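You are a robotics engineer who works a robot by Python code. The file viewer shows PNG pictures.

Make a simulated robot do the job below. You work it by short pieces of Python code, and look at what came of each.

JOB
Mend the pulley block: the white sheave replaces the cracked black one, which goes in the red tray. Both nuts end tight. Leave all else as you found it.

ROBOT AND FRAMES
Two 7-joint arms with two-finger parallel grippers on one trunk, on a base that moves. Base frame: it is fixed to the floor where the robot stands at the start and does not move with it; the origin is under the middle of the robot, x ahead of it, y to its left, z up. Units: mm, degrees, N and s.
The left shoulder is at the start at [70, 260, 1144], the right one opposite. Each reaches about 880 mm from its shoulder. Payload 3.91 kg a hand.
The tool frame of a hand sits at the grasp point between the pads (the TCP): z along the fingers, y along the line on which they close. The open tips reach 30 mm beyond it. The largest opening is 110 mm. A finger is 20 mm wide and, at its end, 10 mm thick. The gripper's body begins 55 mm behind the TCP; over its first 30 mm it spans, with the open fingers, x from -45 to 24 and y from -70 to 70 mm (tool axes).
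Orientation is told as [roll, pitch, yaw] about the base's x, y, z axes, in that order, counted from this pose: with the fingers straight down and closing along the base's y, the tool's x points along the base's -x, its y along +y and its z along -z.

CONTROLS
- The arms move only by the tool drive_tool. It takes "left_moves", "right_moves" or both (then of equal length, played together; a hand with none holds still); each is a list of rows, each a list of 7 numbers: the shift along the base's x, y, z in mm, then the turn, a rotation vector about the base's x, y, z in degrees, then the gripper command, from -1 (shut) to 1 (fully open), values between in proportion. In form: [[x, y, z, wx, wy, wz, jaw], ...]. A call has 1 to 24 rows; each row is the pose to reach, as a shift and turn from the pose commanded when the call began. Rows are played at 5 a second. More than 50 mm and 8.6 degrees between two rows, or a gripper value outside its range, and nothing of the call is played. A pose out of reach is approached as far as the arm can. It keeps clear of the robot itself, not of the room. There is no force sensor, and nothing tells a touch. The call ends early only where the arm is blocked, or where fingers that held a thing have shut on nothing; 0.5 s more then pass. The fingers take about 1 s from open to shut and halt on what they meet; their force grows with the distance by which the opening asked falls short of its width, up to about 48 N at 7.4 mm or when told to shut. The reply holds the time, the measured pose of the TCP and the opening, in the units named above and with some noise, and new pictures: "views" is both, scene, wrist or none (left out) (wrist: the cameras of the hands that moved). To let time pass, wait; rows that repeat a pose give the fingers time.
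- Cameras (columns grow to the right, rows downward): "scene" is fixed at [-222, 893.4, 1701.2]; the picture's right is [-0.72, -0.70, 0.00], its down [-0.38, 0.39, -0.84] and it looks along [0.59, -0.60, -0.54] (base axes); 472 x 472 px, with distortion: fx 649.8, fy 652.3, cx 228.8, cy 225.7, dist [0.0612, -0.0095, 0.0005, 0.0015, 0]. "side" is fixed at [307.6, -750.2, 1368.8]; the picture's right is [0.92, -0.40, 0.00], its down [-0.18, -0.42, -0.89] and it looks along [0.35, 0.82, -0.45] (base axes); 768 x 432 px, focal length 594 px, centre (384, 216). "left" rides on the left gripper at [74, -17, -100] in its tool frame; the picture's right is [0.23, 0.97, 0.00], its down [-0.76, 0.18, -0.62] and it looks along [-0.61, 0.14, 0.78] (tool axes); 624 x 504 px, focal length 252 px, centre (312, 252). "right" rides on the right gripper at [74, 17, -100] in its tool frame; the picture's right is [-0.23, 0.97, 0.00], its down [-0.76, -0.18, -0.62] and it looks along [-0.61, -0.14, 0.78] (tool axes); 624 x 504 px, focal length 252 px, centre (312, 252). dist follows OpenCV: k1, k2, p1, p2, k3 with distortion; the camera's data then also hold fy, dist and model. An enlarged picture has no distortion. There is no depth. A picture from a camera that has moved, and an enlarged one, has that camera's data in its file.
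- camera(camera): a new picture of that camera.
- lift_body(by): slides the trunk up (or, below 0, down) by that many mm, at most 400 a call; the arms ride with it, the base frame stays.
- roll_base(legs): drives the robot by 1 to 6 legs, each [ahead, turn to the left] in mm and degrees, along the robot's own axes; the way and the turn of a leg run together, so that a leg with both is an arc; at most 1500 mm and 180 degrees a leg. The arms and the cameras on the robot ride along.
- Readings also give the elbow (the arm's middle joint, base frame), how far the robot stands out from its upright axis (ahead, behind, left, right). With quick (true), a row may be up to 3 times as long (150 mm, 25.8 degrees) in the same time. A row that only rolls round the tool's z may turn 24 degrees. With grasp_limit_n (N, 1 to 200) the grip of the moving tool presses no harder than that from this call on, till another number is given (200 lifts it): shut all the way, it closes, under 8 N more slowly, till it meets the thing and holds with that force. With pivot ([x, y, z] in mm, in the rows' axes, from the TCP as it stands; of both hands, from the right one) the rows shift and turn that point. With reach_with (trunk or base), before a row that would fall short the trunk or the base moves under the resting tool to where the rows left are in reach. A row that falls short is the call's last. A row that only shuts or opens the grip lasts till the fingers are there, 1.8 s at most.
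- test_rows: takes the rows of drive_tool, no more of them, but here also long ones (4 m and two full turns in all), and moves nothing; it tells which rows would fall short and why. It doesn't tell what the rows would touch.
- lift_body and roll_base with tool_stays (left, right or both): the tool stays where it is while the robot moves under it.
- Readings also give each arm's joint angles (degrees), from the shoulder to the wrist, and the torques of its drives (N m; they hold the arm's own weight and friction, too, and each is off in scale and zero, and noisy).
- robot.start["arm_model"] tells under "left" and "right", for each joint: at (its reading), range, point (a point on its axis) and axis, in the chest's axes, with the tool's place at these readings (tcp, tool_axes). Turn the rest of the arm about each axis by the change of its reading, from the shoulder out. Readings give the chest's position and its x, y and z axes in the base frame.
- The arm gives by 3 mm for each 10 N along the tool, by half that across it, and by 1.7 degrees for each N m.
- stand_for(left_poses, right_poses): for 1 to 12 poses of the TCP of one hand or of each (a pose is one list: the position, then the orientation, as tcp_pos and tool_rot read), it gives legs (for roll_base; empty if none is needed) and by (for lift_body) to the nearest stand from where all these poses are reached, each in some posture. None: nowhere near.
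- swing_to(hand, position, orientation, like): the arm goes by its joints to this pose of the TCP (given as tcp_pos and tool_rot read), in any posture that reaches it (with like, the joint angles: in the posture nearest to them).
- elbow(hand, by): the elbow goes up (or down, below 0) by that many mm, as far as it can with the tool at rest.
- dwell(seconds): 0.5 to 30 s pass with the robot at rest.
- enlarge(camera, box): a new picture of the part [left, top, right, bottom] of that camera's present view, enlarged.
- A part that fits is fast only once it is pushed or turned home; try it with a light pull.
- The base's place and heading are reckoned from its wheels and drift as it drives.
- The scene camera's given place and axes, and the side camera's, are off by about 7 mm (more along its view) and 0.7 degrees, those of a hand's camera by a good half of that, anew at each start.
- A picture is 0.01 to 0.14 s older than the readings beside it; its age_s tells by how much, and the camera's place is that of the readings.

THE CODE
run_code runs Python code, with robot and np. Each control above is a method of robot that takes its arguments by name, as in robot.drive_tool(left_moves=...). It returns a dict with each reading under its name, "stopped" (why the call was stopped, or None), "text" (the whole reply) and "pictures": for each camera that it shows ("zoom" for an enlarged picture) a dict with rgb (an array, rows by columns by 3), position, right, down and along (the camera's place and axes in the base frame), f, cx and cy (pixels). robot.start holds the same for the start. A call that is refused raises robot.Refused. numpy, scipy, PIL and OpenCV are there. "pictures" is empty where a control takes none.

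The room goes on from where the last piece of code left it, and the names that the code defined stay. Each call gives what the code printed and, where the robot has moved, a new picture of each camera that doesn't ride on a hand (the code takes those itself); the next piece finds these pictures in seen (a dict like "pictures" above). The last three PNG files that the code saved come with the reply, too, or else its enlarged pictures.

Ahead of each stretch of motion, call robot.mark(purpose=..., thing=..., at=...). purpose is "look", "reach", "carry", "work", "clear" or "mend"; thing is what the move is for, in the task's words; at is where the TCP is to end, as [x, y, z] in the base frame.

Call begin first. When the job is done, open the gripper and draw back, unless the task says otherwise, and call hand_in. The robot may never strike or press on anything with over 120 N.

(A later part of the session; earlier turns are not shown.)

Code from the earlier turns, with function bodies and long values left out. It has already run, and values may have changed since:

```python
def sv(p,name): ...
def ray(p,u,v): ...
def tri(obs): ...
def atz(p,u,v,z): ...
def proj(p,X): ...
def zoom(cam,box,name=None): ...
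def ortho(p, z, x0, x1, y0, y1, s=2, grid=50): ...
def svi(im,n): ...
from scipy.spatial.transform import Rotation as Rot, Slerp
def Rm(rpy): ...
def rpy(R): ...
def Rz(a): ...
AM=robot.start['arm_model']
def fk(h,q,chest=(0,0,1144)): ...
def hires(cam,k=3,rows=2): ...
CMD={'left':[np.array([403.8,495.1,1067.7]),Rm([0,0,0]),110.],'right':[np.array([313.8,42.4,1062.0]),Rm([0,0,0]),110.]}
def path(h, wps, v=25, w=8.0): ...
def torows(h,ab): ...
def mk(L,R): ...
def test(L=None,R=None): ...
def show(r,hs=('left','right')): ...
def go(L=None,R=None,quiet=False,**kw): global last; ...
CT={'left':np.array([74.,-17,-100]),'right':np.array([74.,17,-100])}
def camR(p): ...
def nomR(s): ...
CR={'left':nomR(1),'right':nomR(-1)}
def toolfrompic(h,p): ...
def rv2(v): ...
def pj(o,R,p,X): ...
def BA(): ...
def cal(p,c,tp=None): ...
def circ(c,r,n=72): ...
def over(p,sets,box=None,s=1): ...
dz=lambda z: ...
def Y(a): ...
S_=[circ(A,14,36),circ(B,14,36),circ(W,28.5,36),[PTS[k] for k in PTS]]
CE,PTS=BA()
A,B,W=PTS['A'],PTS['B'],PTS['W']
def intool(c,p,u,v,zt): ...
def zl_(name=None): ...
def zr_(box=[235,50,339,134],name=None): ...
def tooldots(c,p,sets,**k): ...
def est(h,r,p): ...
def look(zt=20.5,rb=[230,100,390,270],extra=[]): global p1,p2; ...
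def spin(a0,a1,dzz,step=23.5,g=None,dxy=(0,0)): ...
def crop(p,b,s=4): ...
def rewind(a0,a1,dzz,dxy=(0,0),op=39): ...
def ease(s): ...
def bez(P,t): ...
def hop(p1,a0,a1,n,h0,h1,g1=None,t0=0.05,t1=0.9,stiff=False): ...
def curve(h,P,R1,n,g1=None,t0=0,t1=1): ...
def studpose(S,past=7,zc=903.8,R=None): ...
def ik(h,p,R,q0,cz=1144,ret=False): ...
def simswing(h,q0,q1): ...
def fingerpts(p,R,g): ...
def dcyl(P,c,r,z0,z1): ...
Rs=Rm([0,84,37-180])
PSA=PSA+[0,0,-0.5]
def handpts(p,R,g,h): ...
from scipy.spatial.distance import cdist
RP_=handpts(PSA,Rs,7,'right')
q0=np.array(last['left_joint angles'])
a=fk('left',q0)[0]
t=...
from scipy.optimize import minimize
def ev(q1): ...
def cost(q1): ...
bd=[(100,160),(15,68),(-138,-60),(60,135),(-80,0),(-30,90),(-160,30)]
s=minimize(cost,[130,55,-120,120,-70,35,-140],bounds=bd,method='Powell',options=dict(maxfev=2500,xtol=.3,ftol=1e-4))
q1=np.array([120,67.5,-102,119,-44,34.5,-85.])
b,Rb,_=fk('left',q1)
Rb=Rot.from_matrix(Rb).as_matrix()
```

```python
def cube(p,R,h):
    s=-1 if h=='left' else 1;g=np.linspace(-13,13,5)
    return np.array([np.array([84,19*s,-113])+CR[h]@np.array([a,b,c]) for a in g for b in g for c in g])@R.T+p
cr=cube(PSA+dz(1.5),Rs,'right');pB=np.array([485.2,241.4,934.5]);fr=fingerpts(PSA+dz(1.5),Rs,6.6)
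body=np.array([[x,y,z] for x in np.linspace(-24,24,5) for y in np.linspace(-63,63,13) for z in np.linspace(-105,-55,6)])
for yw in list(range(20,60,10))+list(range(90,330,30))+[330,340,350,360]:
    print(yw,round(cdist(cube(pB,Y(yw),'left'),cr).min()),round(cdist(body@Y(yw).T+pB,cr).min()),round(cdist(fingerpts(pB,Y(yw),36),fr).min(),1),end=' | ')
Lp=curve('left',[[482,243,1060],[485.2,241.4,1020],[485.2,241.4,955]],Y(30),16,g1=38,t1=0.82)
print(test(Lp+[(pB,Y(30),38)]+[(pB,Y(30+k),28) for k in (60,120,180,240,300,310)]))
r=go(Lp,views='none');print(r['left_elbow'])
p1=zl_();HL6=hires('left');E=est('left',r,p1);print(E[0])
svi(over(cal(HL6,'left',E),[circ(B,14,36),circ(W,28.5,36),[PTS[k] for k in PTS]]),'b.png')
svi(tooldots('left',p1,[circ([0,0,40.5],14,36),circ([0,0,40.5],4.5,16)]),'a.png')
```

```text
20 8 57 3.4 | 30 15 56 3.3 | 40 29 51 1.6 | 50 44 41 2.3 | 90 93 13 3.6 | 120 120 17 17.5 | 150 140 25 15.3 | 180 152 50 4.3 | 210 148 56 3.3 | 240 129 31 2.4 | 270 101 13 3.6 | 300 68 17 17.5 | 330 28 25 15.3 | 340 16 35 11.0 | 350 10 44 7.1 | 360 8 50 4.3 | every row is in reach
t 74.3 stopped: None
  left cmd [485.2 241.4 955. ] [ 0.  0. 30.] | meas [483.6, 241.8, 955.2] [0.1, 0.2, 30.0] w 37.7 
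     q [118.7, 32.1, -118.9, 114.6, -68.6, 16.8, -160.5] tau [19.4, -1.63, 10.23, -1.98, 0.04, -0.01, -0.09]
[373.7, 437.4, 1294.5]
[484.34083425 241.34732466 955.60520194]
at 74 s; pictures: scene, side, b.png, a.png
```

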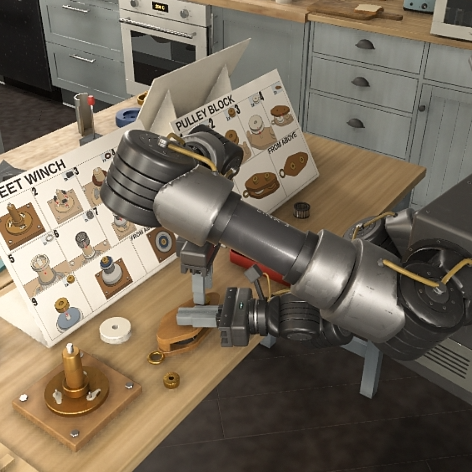

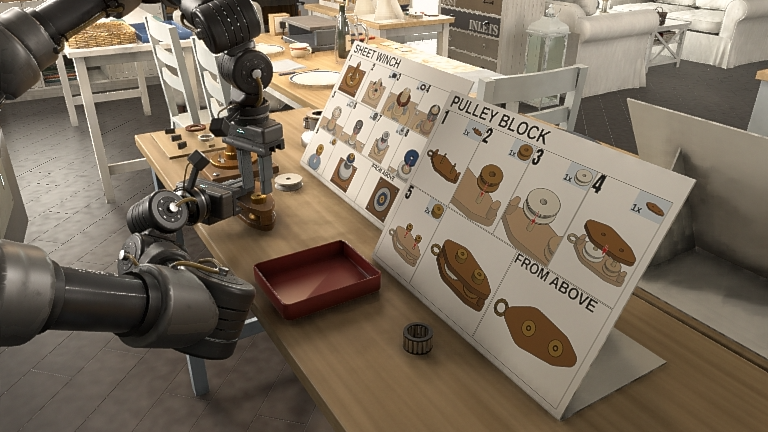

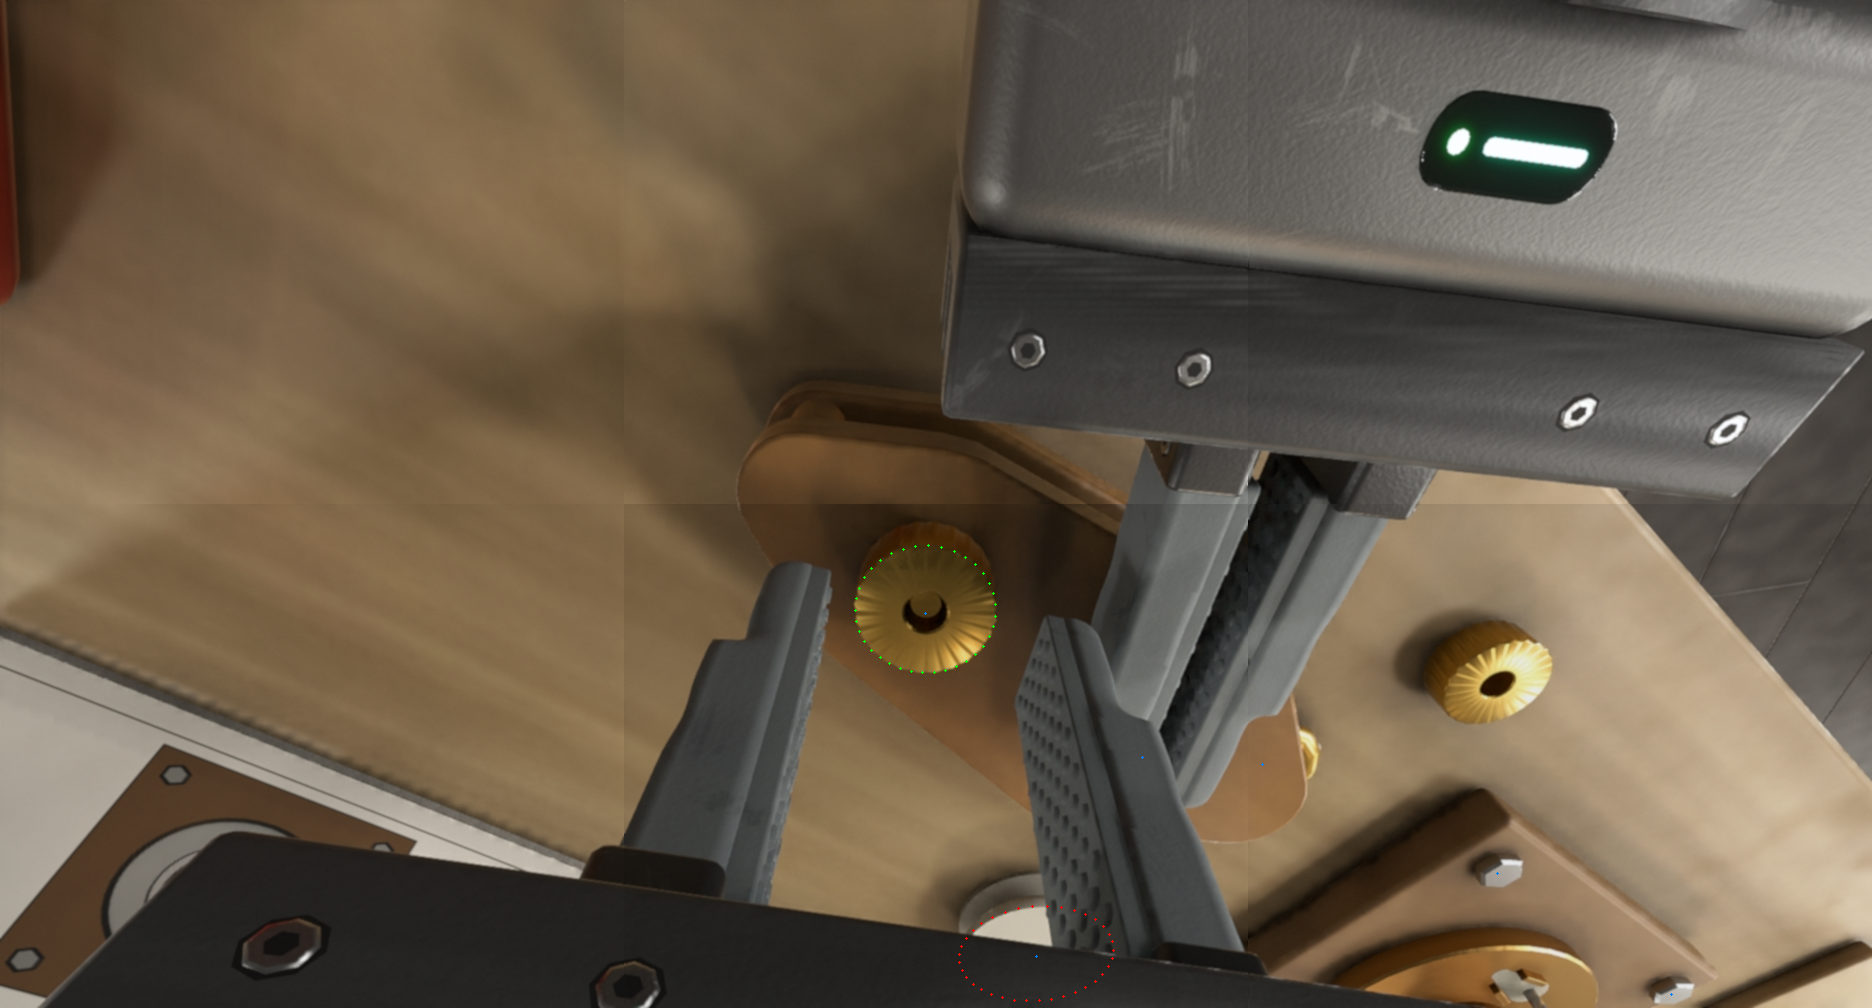

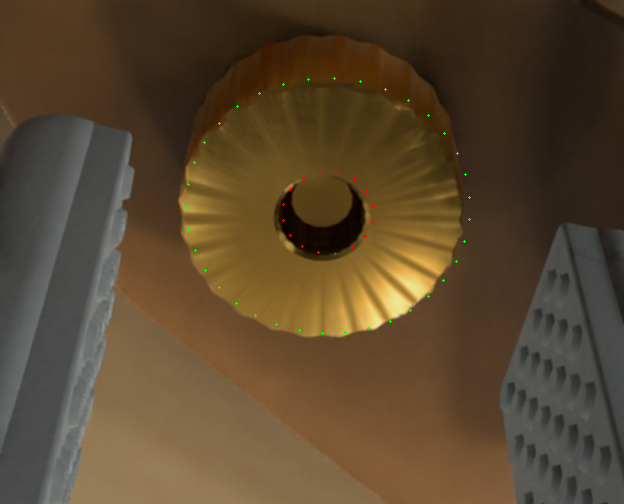

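```python
def onplane(c,p,u,v,ax,val):
    R=rv2(CE[c][3:])@CR[c];o=CT[c]+CE[c][:3];d=R@np.array([(u-p['cx'])/p['f'],(v-p['cy'])/p['f'],1]);return (o+d*(val-o[ax])/d[ax]).round(1)
for uv in ((830,571),(768,573),(752,605),(747,638),(713,641),(686,715),(622,848),(742,640)):print(uv,onplane('left',HL6,*uv,0,9))
cL=cal(HL6,'left',E)
d=Rs[:,2].copy();d[2]=0;d/=np.linalg.norm(d);n=np.array([d[1],-d[0],0])
for uv,z in (((1092,622),928),((1145,447),933)):
    X=atz(cL,*uv,z);print(X.round(1),'dist from B across',((B-X)@n).round(1),'along',((B-X)@d).round(1))
print('nutA',atz(cL,1497,684,872))
print(intool('left',p1,322.5,217,40.8))
q=zoom('side',[205,150,325,235]);p=zoom('right',[290,130,490,290])
svi(np.hstack([p['rgb'][-432:],q['rgb']]),'a.png')
```

```text
(830, 571) [  9.  -19.9  30.4]
(768, 573) [  9.  -29.8  24.9]
(752, 605) [  9.  -30.3  13.2]
(747, 638) [  9.  -29.3   3.4]
(713, 641) [  9.  -33.6   0.9]
(686, 715) [  9.  -32.9 -17. ]
(622, 848) [  9.  -33.5 -40.2]
(742, 640) [  9.  -29.8   2.6]
[460.9 260.  928. ] dist from B across 29.5 along 8.3
[435.4 240.3 933. ] dist from B across 29.1 along 40.5
nutA [409.3102517  389.77054894 872.        ]
[-0.66734901 -0.42976708 40.8       ]
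at 74 s; pictures: a.png
```

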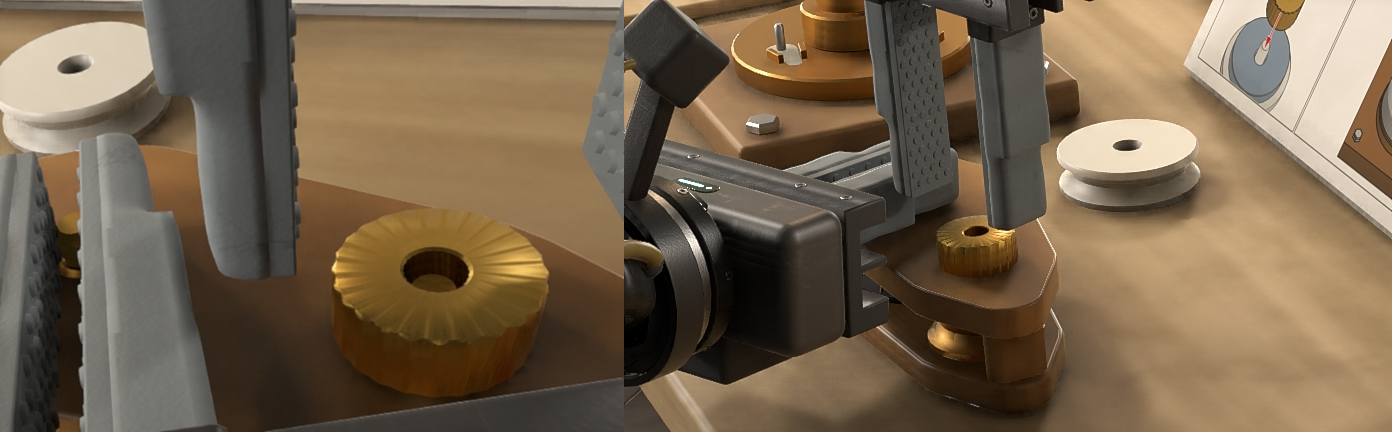

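```python
pB=np.array([486.0,241.4,934.6])
robot.mark(purpose='reach',thing='second nut',at=list(map(float,pB)))
p0=CMD['left'][0]
r=go([(p0+(pB-p0)*s,Y(30),34.5) for s in (.15,.45,.8,1)]+[(pB,Y(30),0)],views='none')
RB=[270,130,490,308]
i0=look(rb=RB);Na=p1
assert 24<r['left_grip_width']<29
robot.mark(purpose='work',thing='second nut',at=list(map(float,pB)))
r=go([(pB+dz((a-30)*1.25/360),Y(a),0) for a in (34,42,56,75)],views='none');show(r,['right'])
i1=look(rb=RB);Nb=p1
svi(np.vstack([i0,i1]),'a.png')
```

```text
t 76.4 stopped: None
  left cmd [486.  241.4 934.6] [ 0.  0. 30.] | meas [486.0, 240.2, 935.3] [0.0, 0.0, 30.0] w 26.5 
     q [117.3, 31.8, -120.9, 114.6, -66.3, 14.6, -160.4] tau [19.74, -1.22, 9.12, -1.44, -0.8, 0.18, -0.13]
t 77.7 stopped: None
  left cmd [486.  241.4 934.8] [ 0.  0. 75.] | meas [485.8, 240.3, 935.5] [0.0, 0.1, 75.0] w 26.5 
     q [114.9, 32.9, -116.8, 114.3, -69.9, 13.7, -116.1] tau [19.68, -0.99, 9.5, -2.04, -0.48, 0.03, -0.08]
t 77.7 stopped: None
  right cmd [459.8 287.8 915.1] [   0.   84. -143.] | meas [459.2, 289.1, 916.7] [0.4, 83.8, -142.6] w 6.6 
     q [53.5, -19.1, -106.4, 83.7, 56.4, -56.1, -147.0] tau [15.77, -9.43, 6.91, 3.2, 0.99, 0.63, -0.05]
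at 78 s; pictures: scene, side, a.png
```

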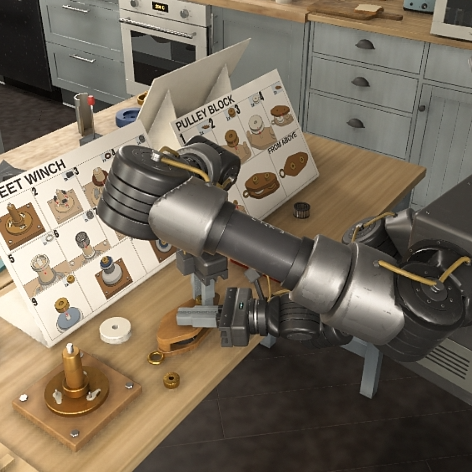

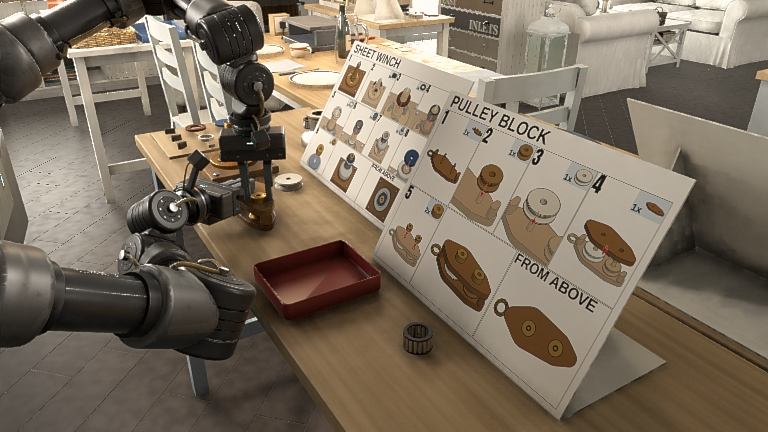

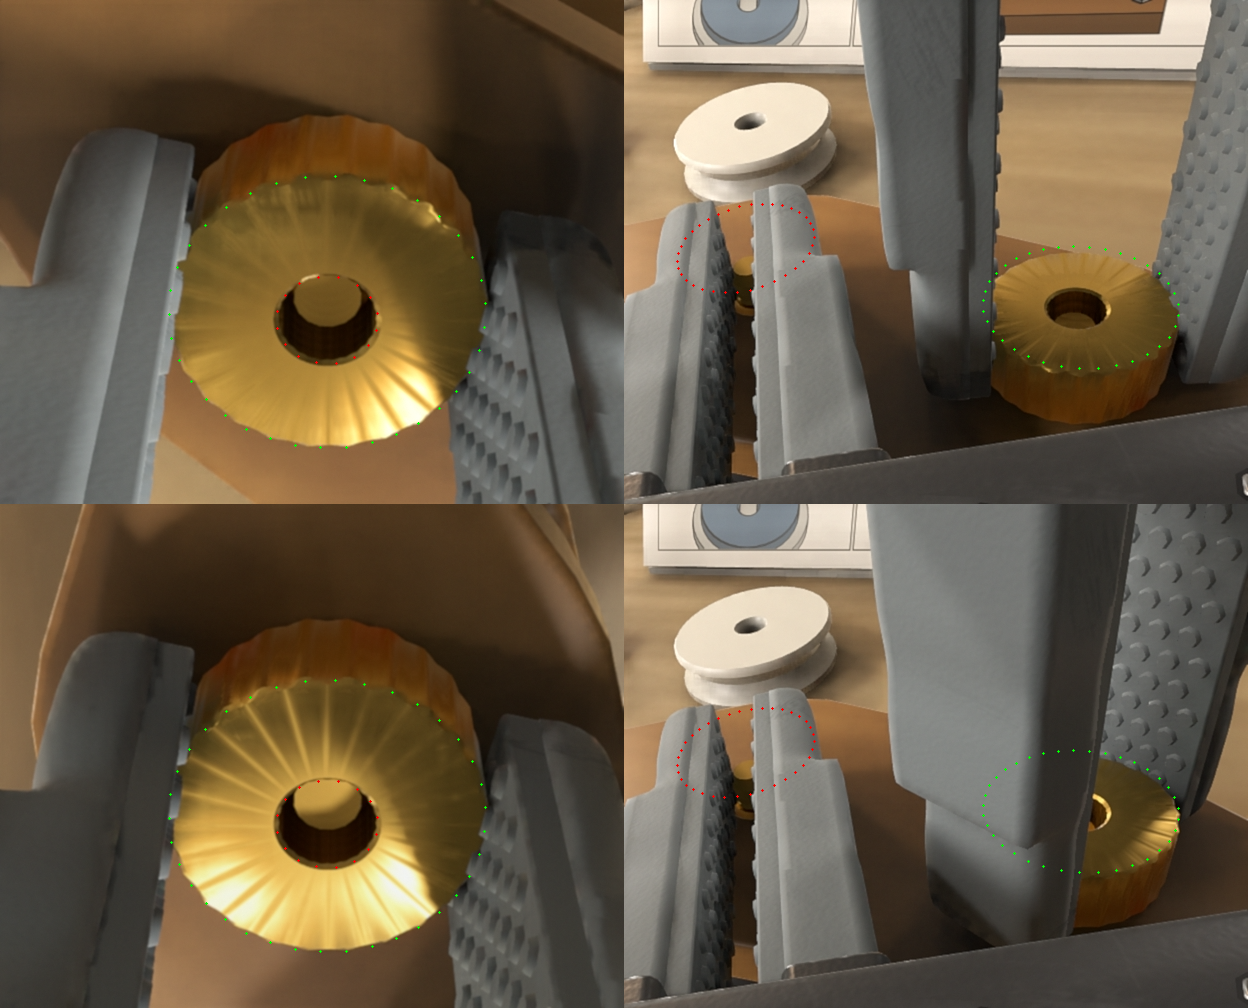

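```python
NB_tight=Na;PIT=1.25/360
r=go(spin(75,342,267*PIT),views='none')
ims=[crop(NB_tight,[260,260,390,400],2.4),crop(zl_(),[260,260,390,400],2.4)]
for k in range(3):
    r=go(rewind(342,30,0,op=35),views='none',quiet=True)
    assert 24<r['left_grip_width']<29 and r['right_grip_width']>5
    r=go(spin(30,342,312*PIT),views='none')
    ims.append(crop(zl_(),[260,260,390,400],2.4))
show(r,['right'])
svi(look(rb=RB),'a.png');svi(np.hstack(ims),'b.png')
```

```text
t 80.5 stopped: None
  left cmd [486.  241.4 935.7] [  0.   0. -18.] | meas [486.8, 240.8, 935.4] [0.0, 0.1, -17.9] w 26.5 
     q [115.2, 32.7, -117.1, 114.3, -69.7, 13.9, 151.1] tau [19.47, -1.02, 8.55, -1.18, -1.15, 0.04, -0.12]
t 88.2 stopped: None
  left cmd [486.  241.4 936.8] [  0.   0. -18.] | meas [485.4, 241.2, 937.2] [0.0, -0.3, -17.9] w 26.2 
     q [113.4, 33.5, -114.1, 114.3, -72.2, 13.1, 150.8] tau [19.24, -0.95, 9.43, -0.07, -0.72, 0.44, -0.13]
t 95.6 stopped: None
  left cmd [486.  241.4 937.9] [  0.   0. -18.] | meas [485.7, 242.2, 938.1] [0.1, -0.2, -18.1] w 26.8 
     q [114.1, 33.2, -115.0, 114.3, -71.6, 13.4, 150.8] tau [19.72, -0.92, 9.62, -1.99, -0.66, 0.04, -0.07]
t 103.0 stopped: None
  left cmd [486.  241.4 938.9] [  0.   0. -18.] | meas [484.6, 240.9, 940.2] [0.1, -0.2, -18.0] w 26.2 
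     q [114.7, 33.1, -115.6, 114.3, -71.2, 13.9, 150.9] tau [19.48, -1.01, 10.02, -1.77, -0.47, 0.18, -0.07]
t 103.0 stopped: None
  right cmd [459.8 287.8 915.1] [   0.   84. -143.] | meas [459.1, 289.1, 916.7] [0.4, 83.8, -142.4] w 6.6 
     q [53.5, -19.1, -106.5, 83.7, 56.4, -56.1, -147.0] tau [15.54, -9.51, 7.16, 3.09, 1.0, 0.69, -0.09]
at 103 s; pictures: scene, side, a.png, b.png
```

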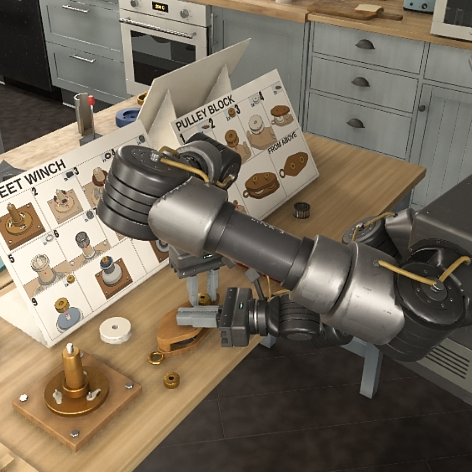

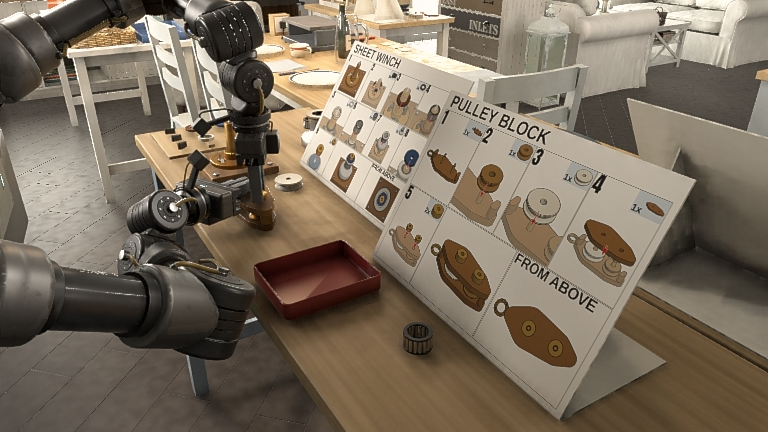

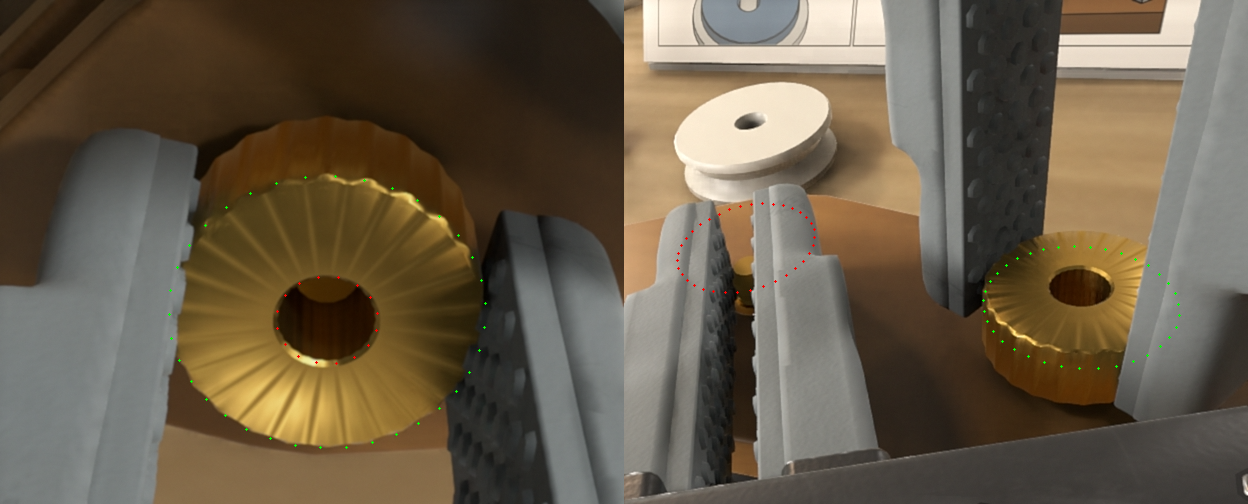

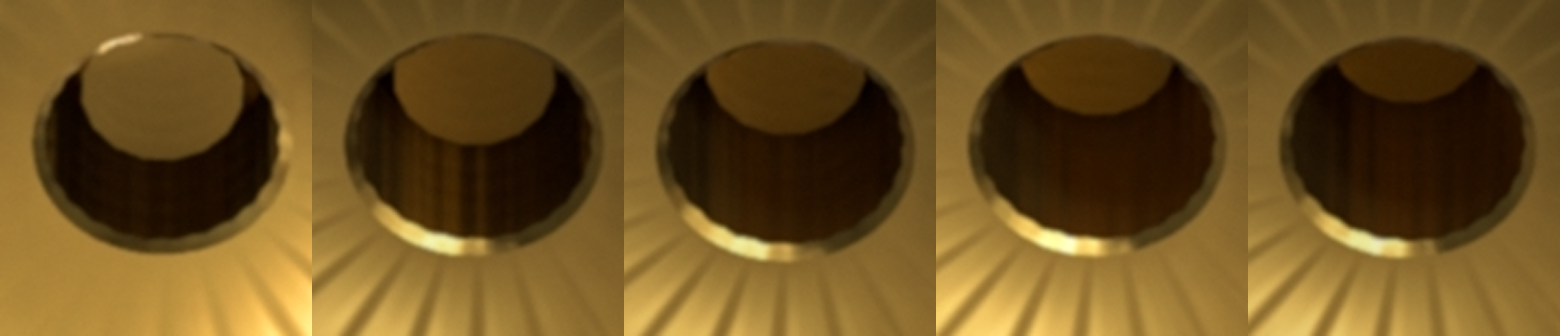

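```python
r=go(rewind(342,27,0,op=35),views='none',quiet=True)
assert 24<r['left_grip_width']<29 and r['right_grip_width']>5
Na=zl_()
r=go(spin(27,348,2.7),views='none');show(r,['right'])
svi(look(rb=RB),'a.png');svi(np.hstack([crop(N,[260,260,390,400]) for N in (Na,p1)]),'b.png')
```

```text
t 110.5 stopped: None
  left cmd [486.  241.4 941.6] [  0.   0. -12.] | meas [487.0, 242.3, 942.2] [0.0, -0.3, -11.8] w 26.9 
     q [114.7, 33.5, -114.7, 114.4, -71.9, 14.0, 156.9] tau [18.41, -1.28, 8.78, -0.88, -1.12, 0.41, -0.12]
t 110.5 stopped: None
  right cmd [459.8 287.8 915.1] [   0.   84. -143.] | meas [459.5, 289.3, 916.7] [0.2, 83.7, -142.5] w 6.6 
     q [53.5, -19.1, -106.4, 83.7, 56.4, -56.1, -147.0] tau [16.18, -8.62, 6.08, 3.92, 1.08, 0.51, -0.15]
at 110 s; pictures: scene, side, a.png, b.png
```

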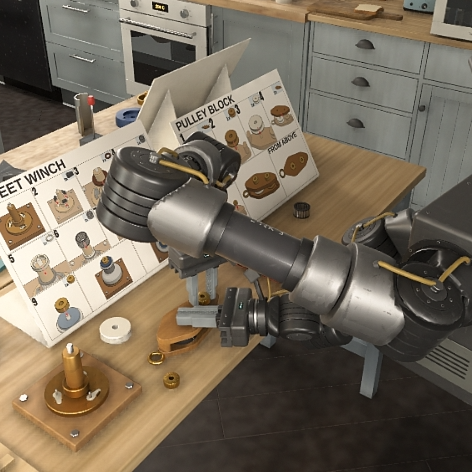

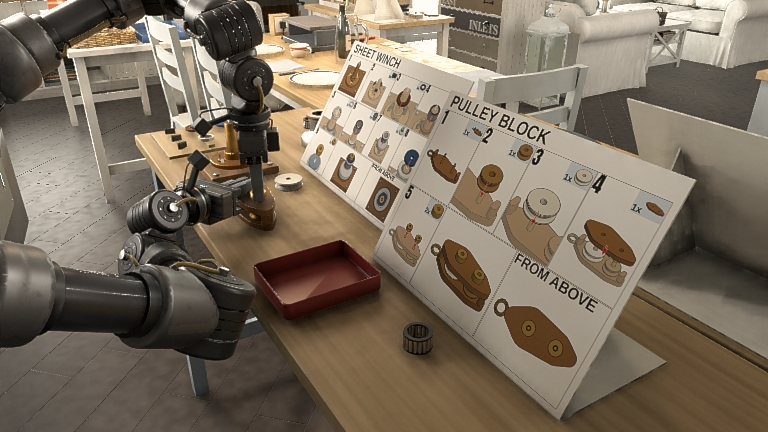

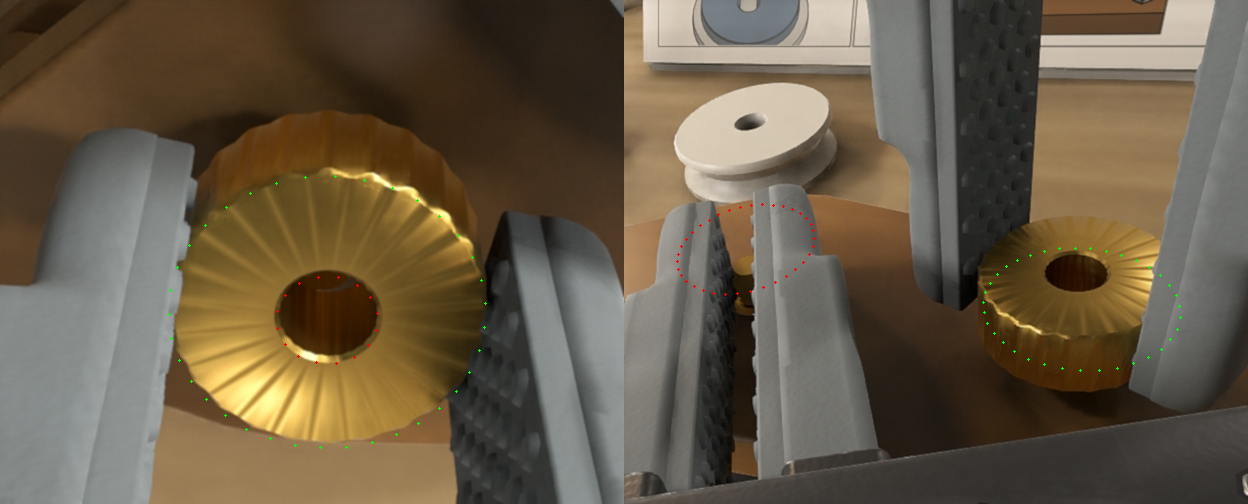

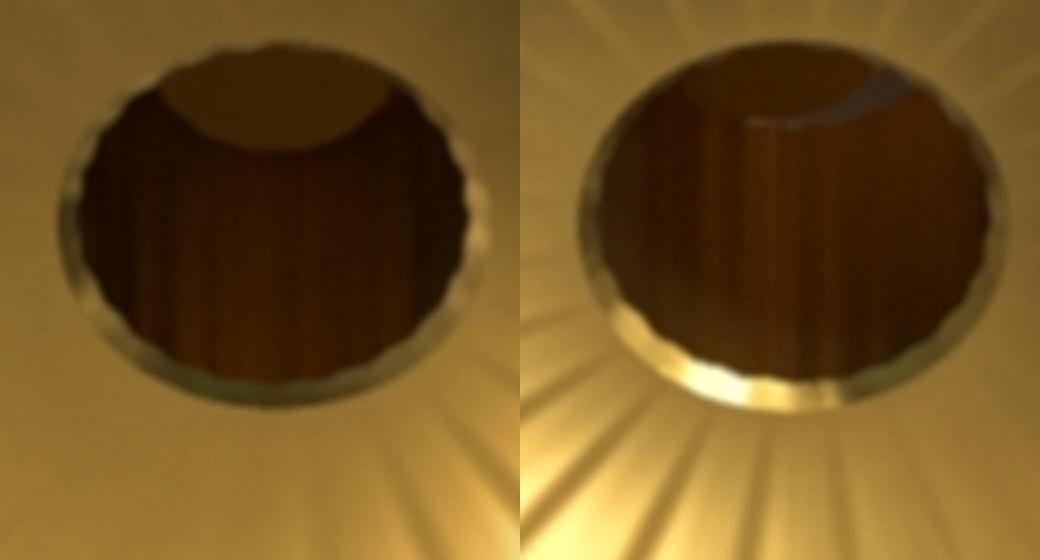

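```python
NB=np.array([528,148,893.0])
PRW=PSA+[-55,-52,12]
Lp=hop(NB,348,276,12,45,105)
Rp=[(PSA,Rs,0),(PSA,Rs,0),(PSA,Rs,18),(PSA,Rs,18)]+[(a,b,18) for a,b,c in curve('right',[PSA+[-20,-15,8],PRW],Rs,8)]
t=test(Lp,Rp);print(t);assert 'every' in t
robot.mark(purpose='carry',thing='second nut',at=list(map(float,NB)))
r=go(Lp,Rp,views='none');print(r['right_elbow'])
p1=zl_();HR7=hires('right');HL7=hires('left');E7={h:est(h,r,p) for h,p in (('left',HL7),('right',HR7))};print(E7['left'][0])
S_=[circ(A-dz(4),3,12),circ(B-dz(4),3,12),circ(W,28.5,36)]
svi(over(cal(HR7,'right',E7['right']),S_),'b.png');svi(over(cal(HL7,'left',E7['left']),S_),'a.png')
q=zoom('side',[205,160,345,255]);svi(over(cal(q,'side'),S_),'c.png')
```

```text
right hand would fall short: row 12 (row 12: joint 5, 7 at its end (1 is at the shoulder); short by 7.0 mm and 0.0 degrees; the last pose is in reach with the trunk moved by -50.0 mm; with reach_with the robot looks for a place from which the rows are in reach)
Traceback (most recent call last):
  File "code48", line 5, in <module>
    t=test(Lp,Rp);print(t);assert 'every' in t
                                  ^^^^^^^^^^^^
AssertionError
at 110 s; pictures: scene, side
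```

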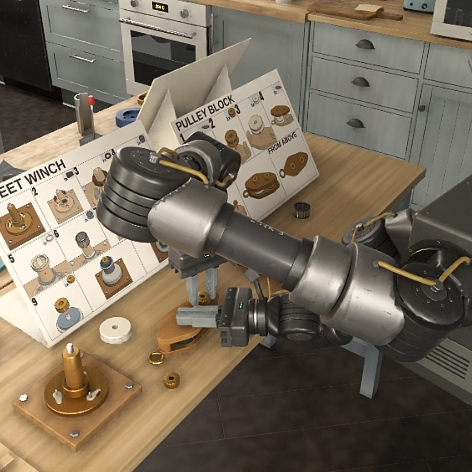

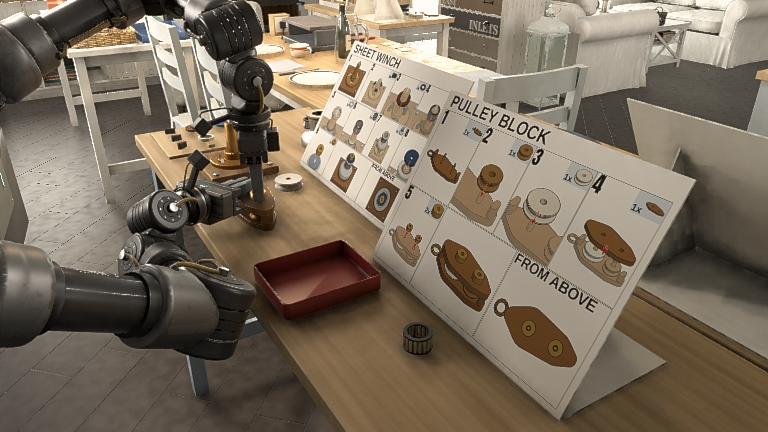

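```python
Rw=Rm([0,84,52-180]);PRW=PSA+[-50,-60,12]
Rp=[(PSA,Rs,0),(PSA,Rs,0),(PSA,Rs,18),(PSA,Rs,18)]+[(a,b,18) for a,b,c in curve('right',[PSA+[-24,-18,8],PRW],Rw,8,t0=0.2)]
t=test(Lp,Rp);print(t);assert 'every' in t
robot.mark(purpose='carry',thing='second nut',at=list(map(float,NB)))
r=go(Lp,Rp,views='none');print(r['right_elbow'])
p1=zl_();HR7=hires('right');HL7=hires('left');E7={h:est(h,r,p) for h,p in (('left',HL7),('right',HR7))};print(E7['left'][0])
S_=[circ(A-dz(4),3,12),circ(B-dz(4),3,12),circ(W,28.5,36)]
svi(over(cal(HR7,'right',E7['right']),S_),'b.png');svi(over(cal(HL7,'left',E7['left']),S_),'a.png')
q=zoom('side',[205,160,345,255]);svi(over(cal(q,'side'),S_),'c.png')
```

```text
every row is in reach
t 113.5 stopped: None
  left cmd [528. 148. 893.] [  0.   0. -84.] | meas [528.2, 148.0, 892.2] [0.1, 0.1, -84.1] w 26.9 
     q [110.1, 16.3, -121.1, 100.3, -62.0, 14.5, 88.2] tau [23.24, 0.48, 9.9, -1.96, -0.2, 0.17, -0.14]
  right cmd [409.8 227.8 927.1] [   0.   84. -128.] | meas [410.4, 226.6, 928.5] [1.0, 83.8, -126.7] w 17.7 
     q [58.3, -5.0, -109.7, 108.1, 50.3, -53.1, -144.7] tau [17.4, -5.88, 7.42, 3.95, 0.89, 0.74, -0.02]
[383.3, -197.8, 937.6]
[527.52366386 148.31713422 892.11044195]
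at 113 s; pictures: scene, side, b.png, a.png, c.png
```

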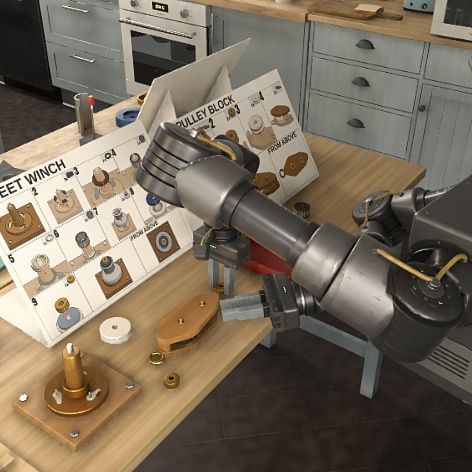

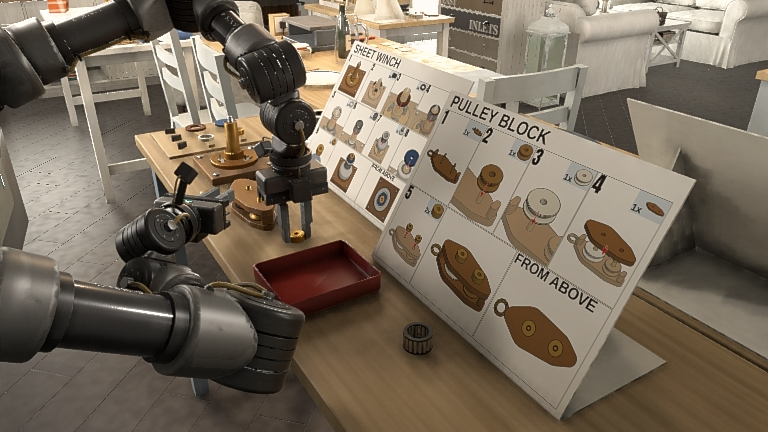

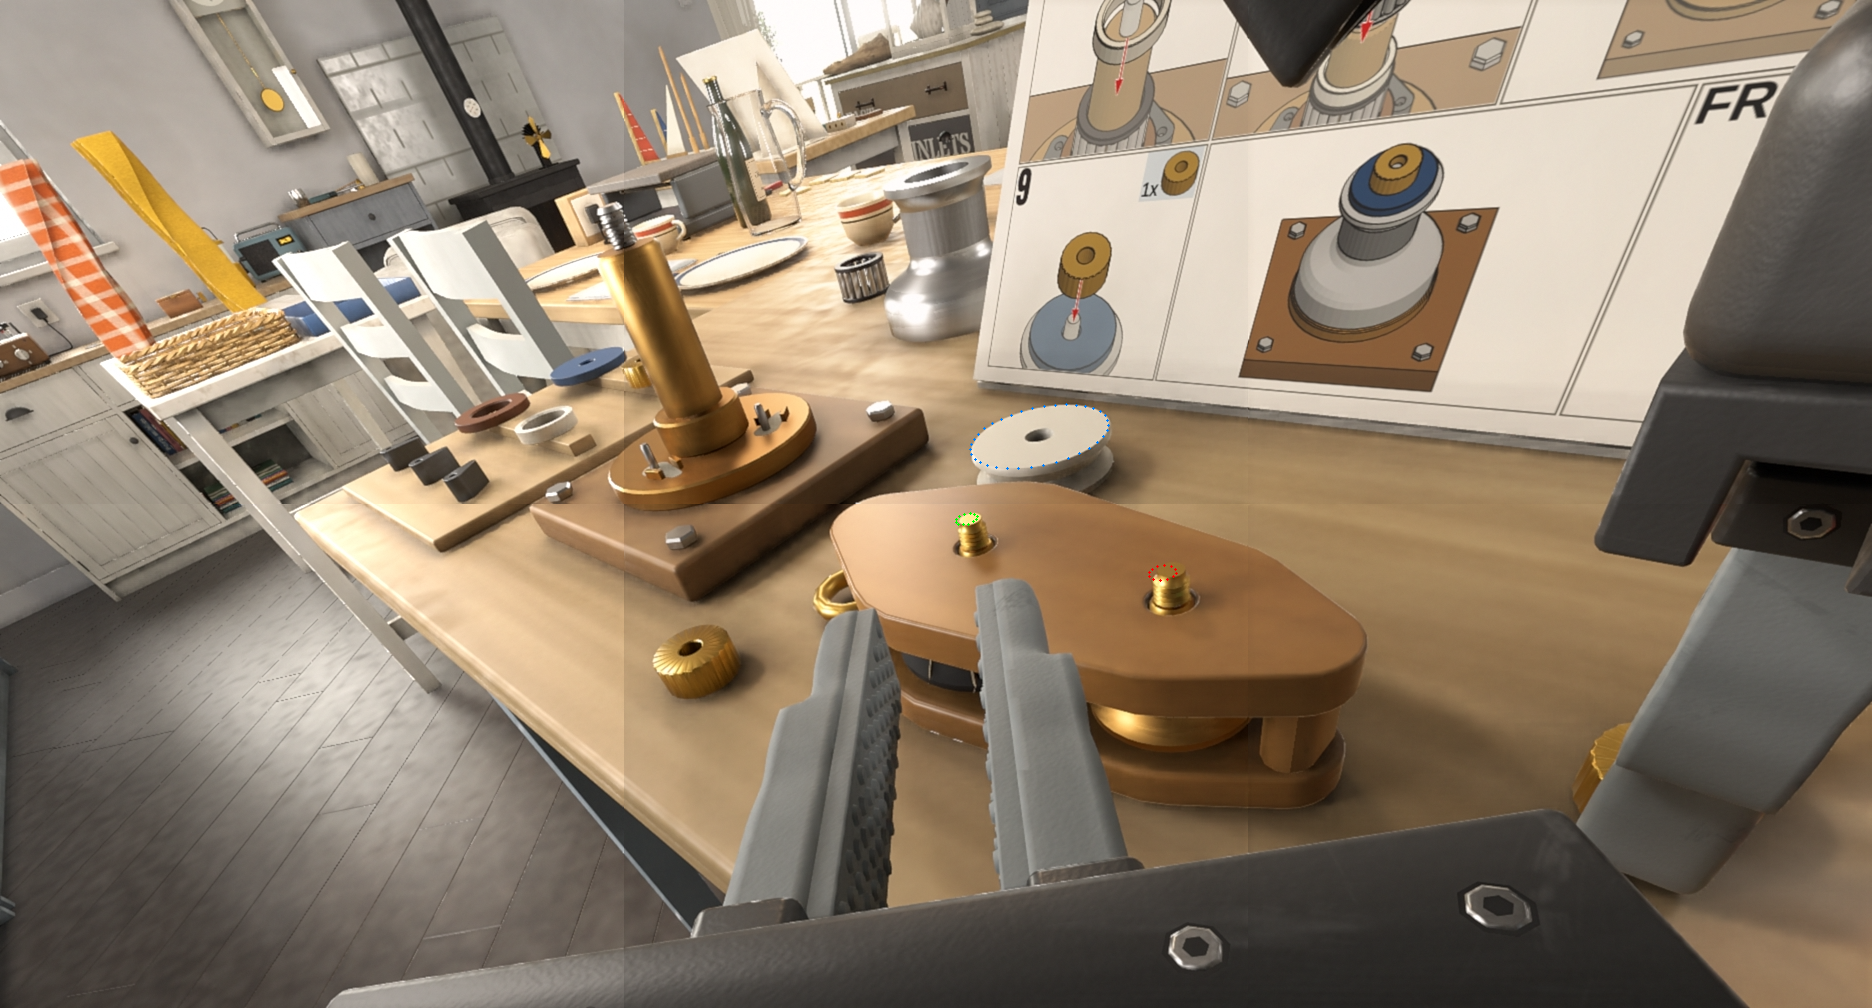

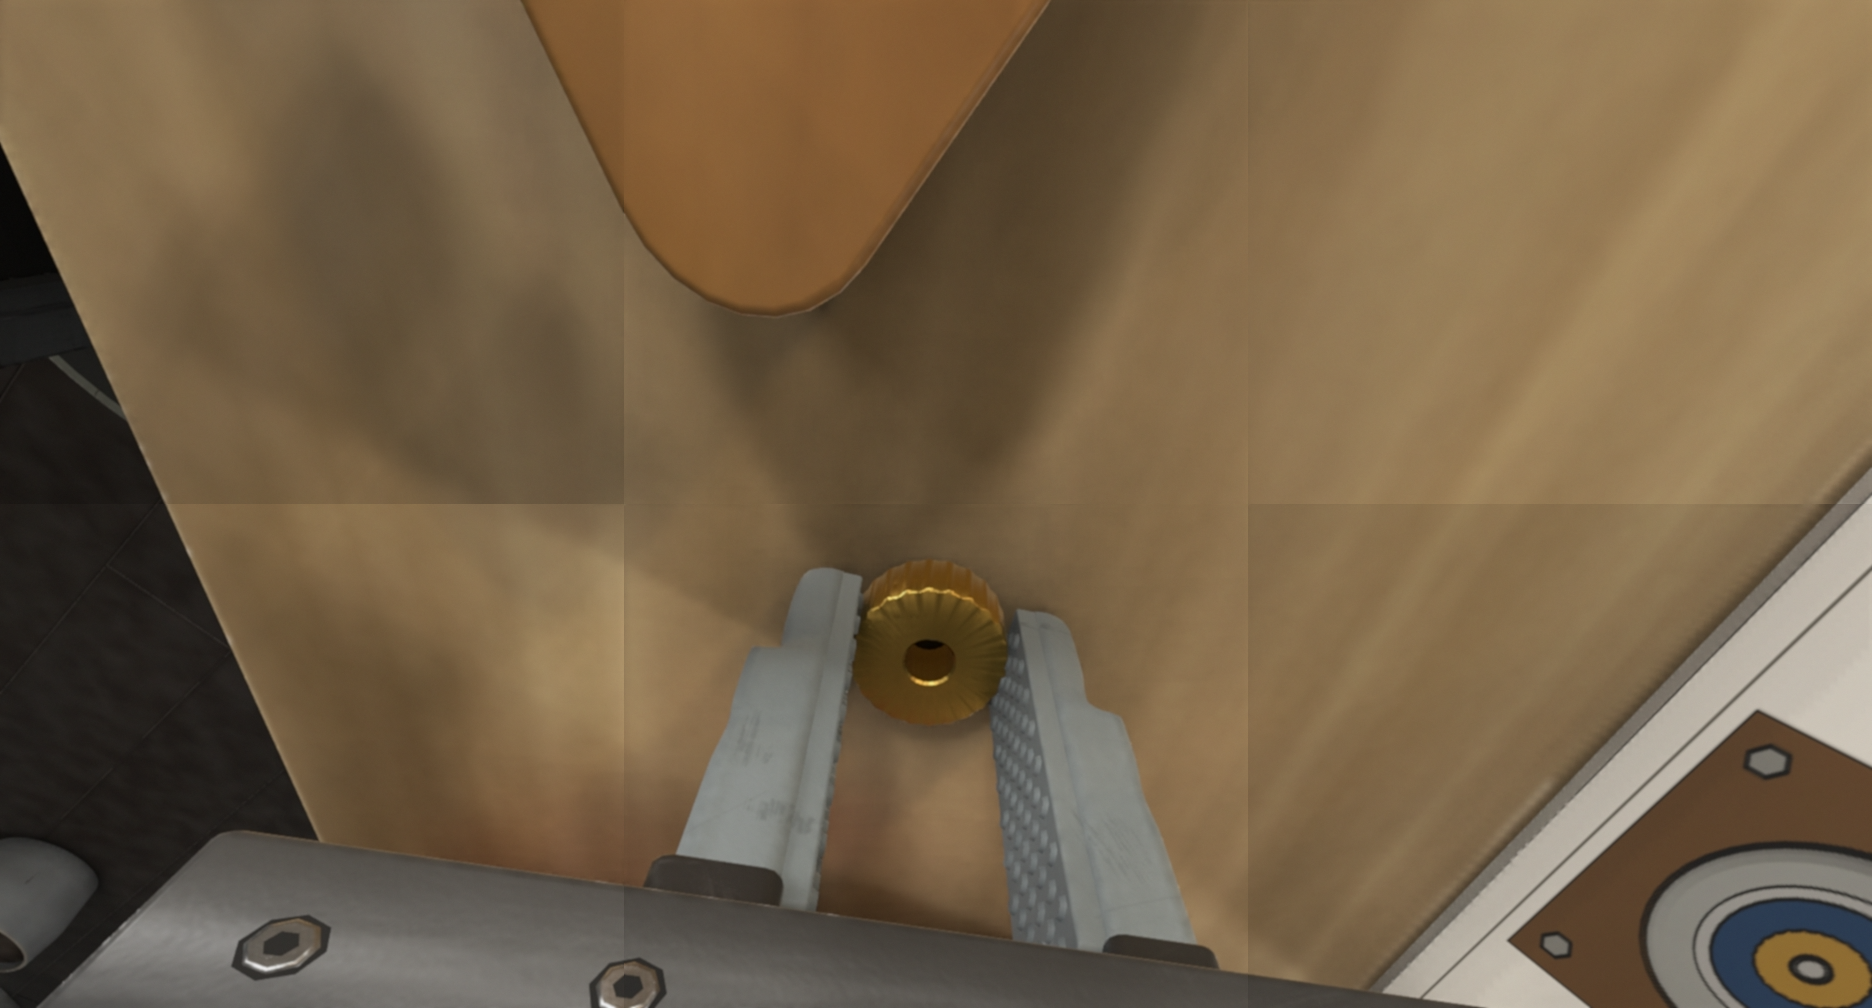

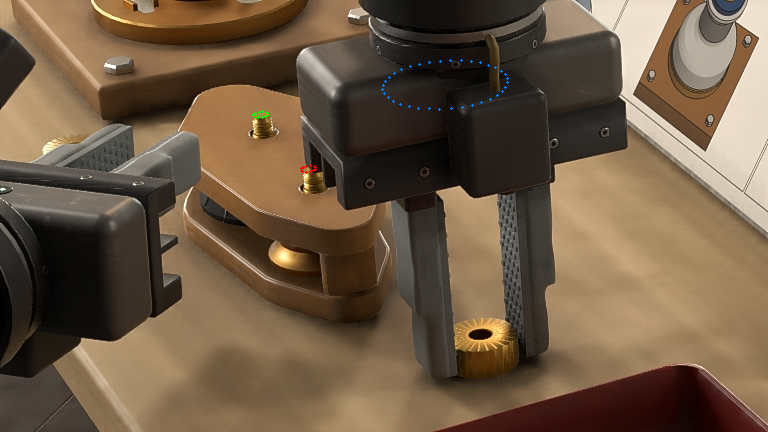

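```python
def allpts(w,h):
    p,R,g=w;return np.vstack([fingerpts(p,R,g),cube(p,R,h),body@R.T+p,handpts(p,R,g,h)])
def gapLR(Lp,g=None,Rp=None):
    o=[]
    for i,w in enumerate(Lp):
        wr=CMD['right'] if Rp is None else Rp[min(i,len(Rp)-1)]
        o.append(int(cdist(allpts((w[0],w[1],w[2] if g is None else g),'left'),allpts(wr,'right')).min()))
    return o
p0,R_,_=CMD['left']
Lp=[(p0,R_,40)]+[(a,b,40+48*min(1,(i+1)/8)) for i,(a,b,c) in enumerate(hop([479.3,303,944],276,276.8,10,130,50))]
print(gapLR(Lp),[w[0].round(0).tolist() for w in Lp]);assert min(gapLR(Lp))>15
robot.mark(purpose='reach',thing='top cheek',at=[479,303,922])
r=go(Lp,views='none')
HL8=hires('left');E=est('left',r,HL8);print(E[0]);cL=cal(HL8,'left',E)
sv(HL8,'a.png');svi(ortho(cL,902.5,425,535,220,380,6,10),'b.png')
```

```text
[37, 39, 53, 50, 39, 26, 20, 19, 19, 24, 22] [[528.0, 148.0, 893.0], [527.0, 150.0, 916.0], [525.0, 158.0, 942.0], [520.0, 174.0, 964.0], [513.0, 197.0, 980.0], [504.0, 226.0, 986.0], [495.0, 254.0, 984.0], [487.0, 277.0, 976.0], [482.0, 293.0, 965.0], [480.0, 301.0, 953.0], [479.0, 303.0, 944.0]]
t 116.3 stopped: None
  left cmd [479.3 303.  944. ] [  0.    0.  -83.2] | meas [480.1, 303.0, 943.8] [0.0, -0.2, -83.5] w 87.6 
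     q [121.4, 39.9, -125.4, 115.7, -67.0, 15.3, 78.0] tau [18.63, -3.09, 9.56, -2.24, -0.03, -0.05, -0.16]
[480.22078015 302.49629361 944.30714575]
at 116 s; pictures: scene, side, a.png, b.png
```

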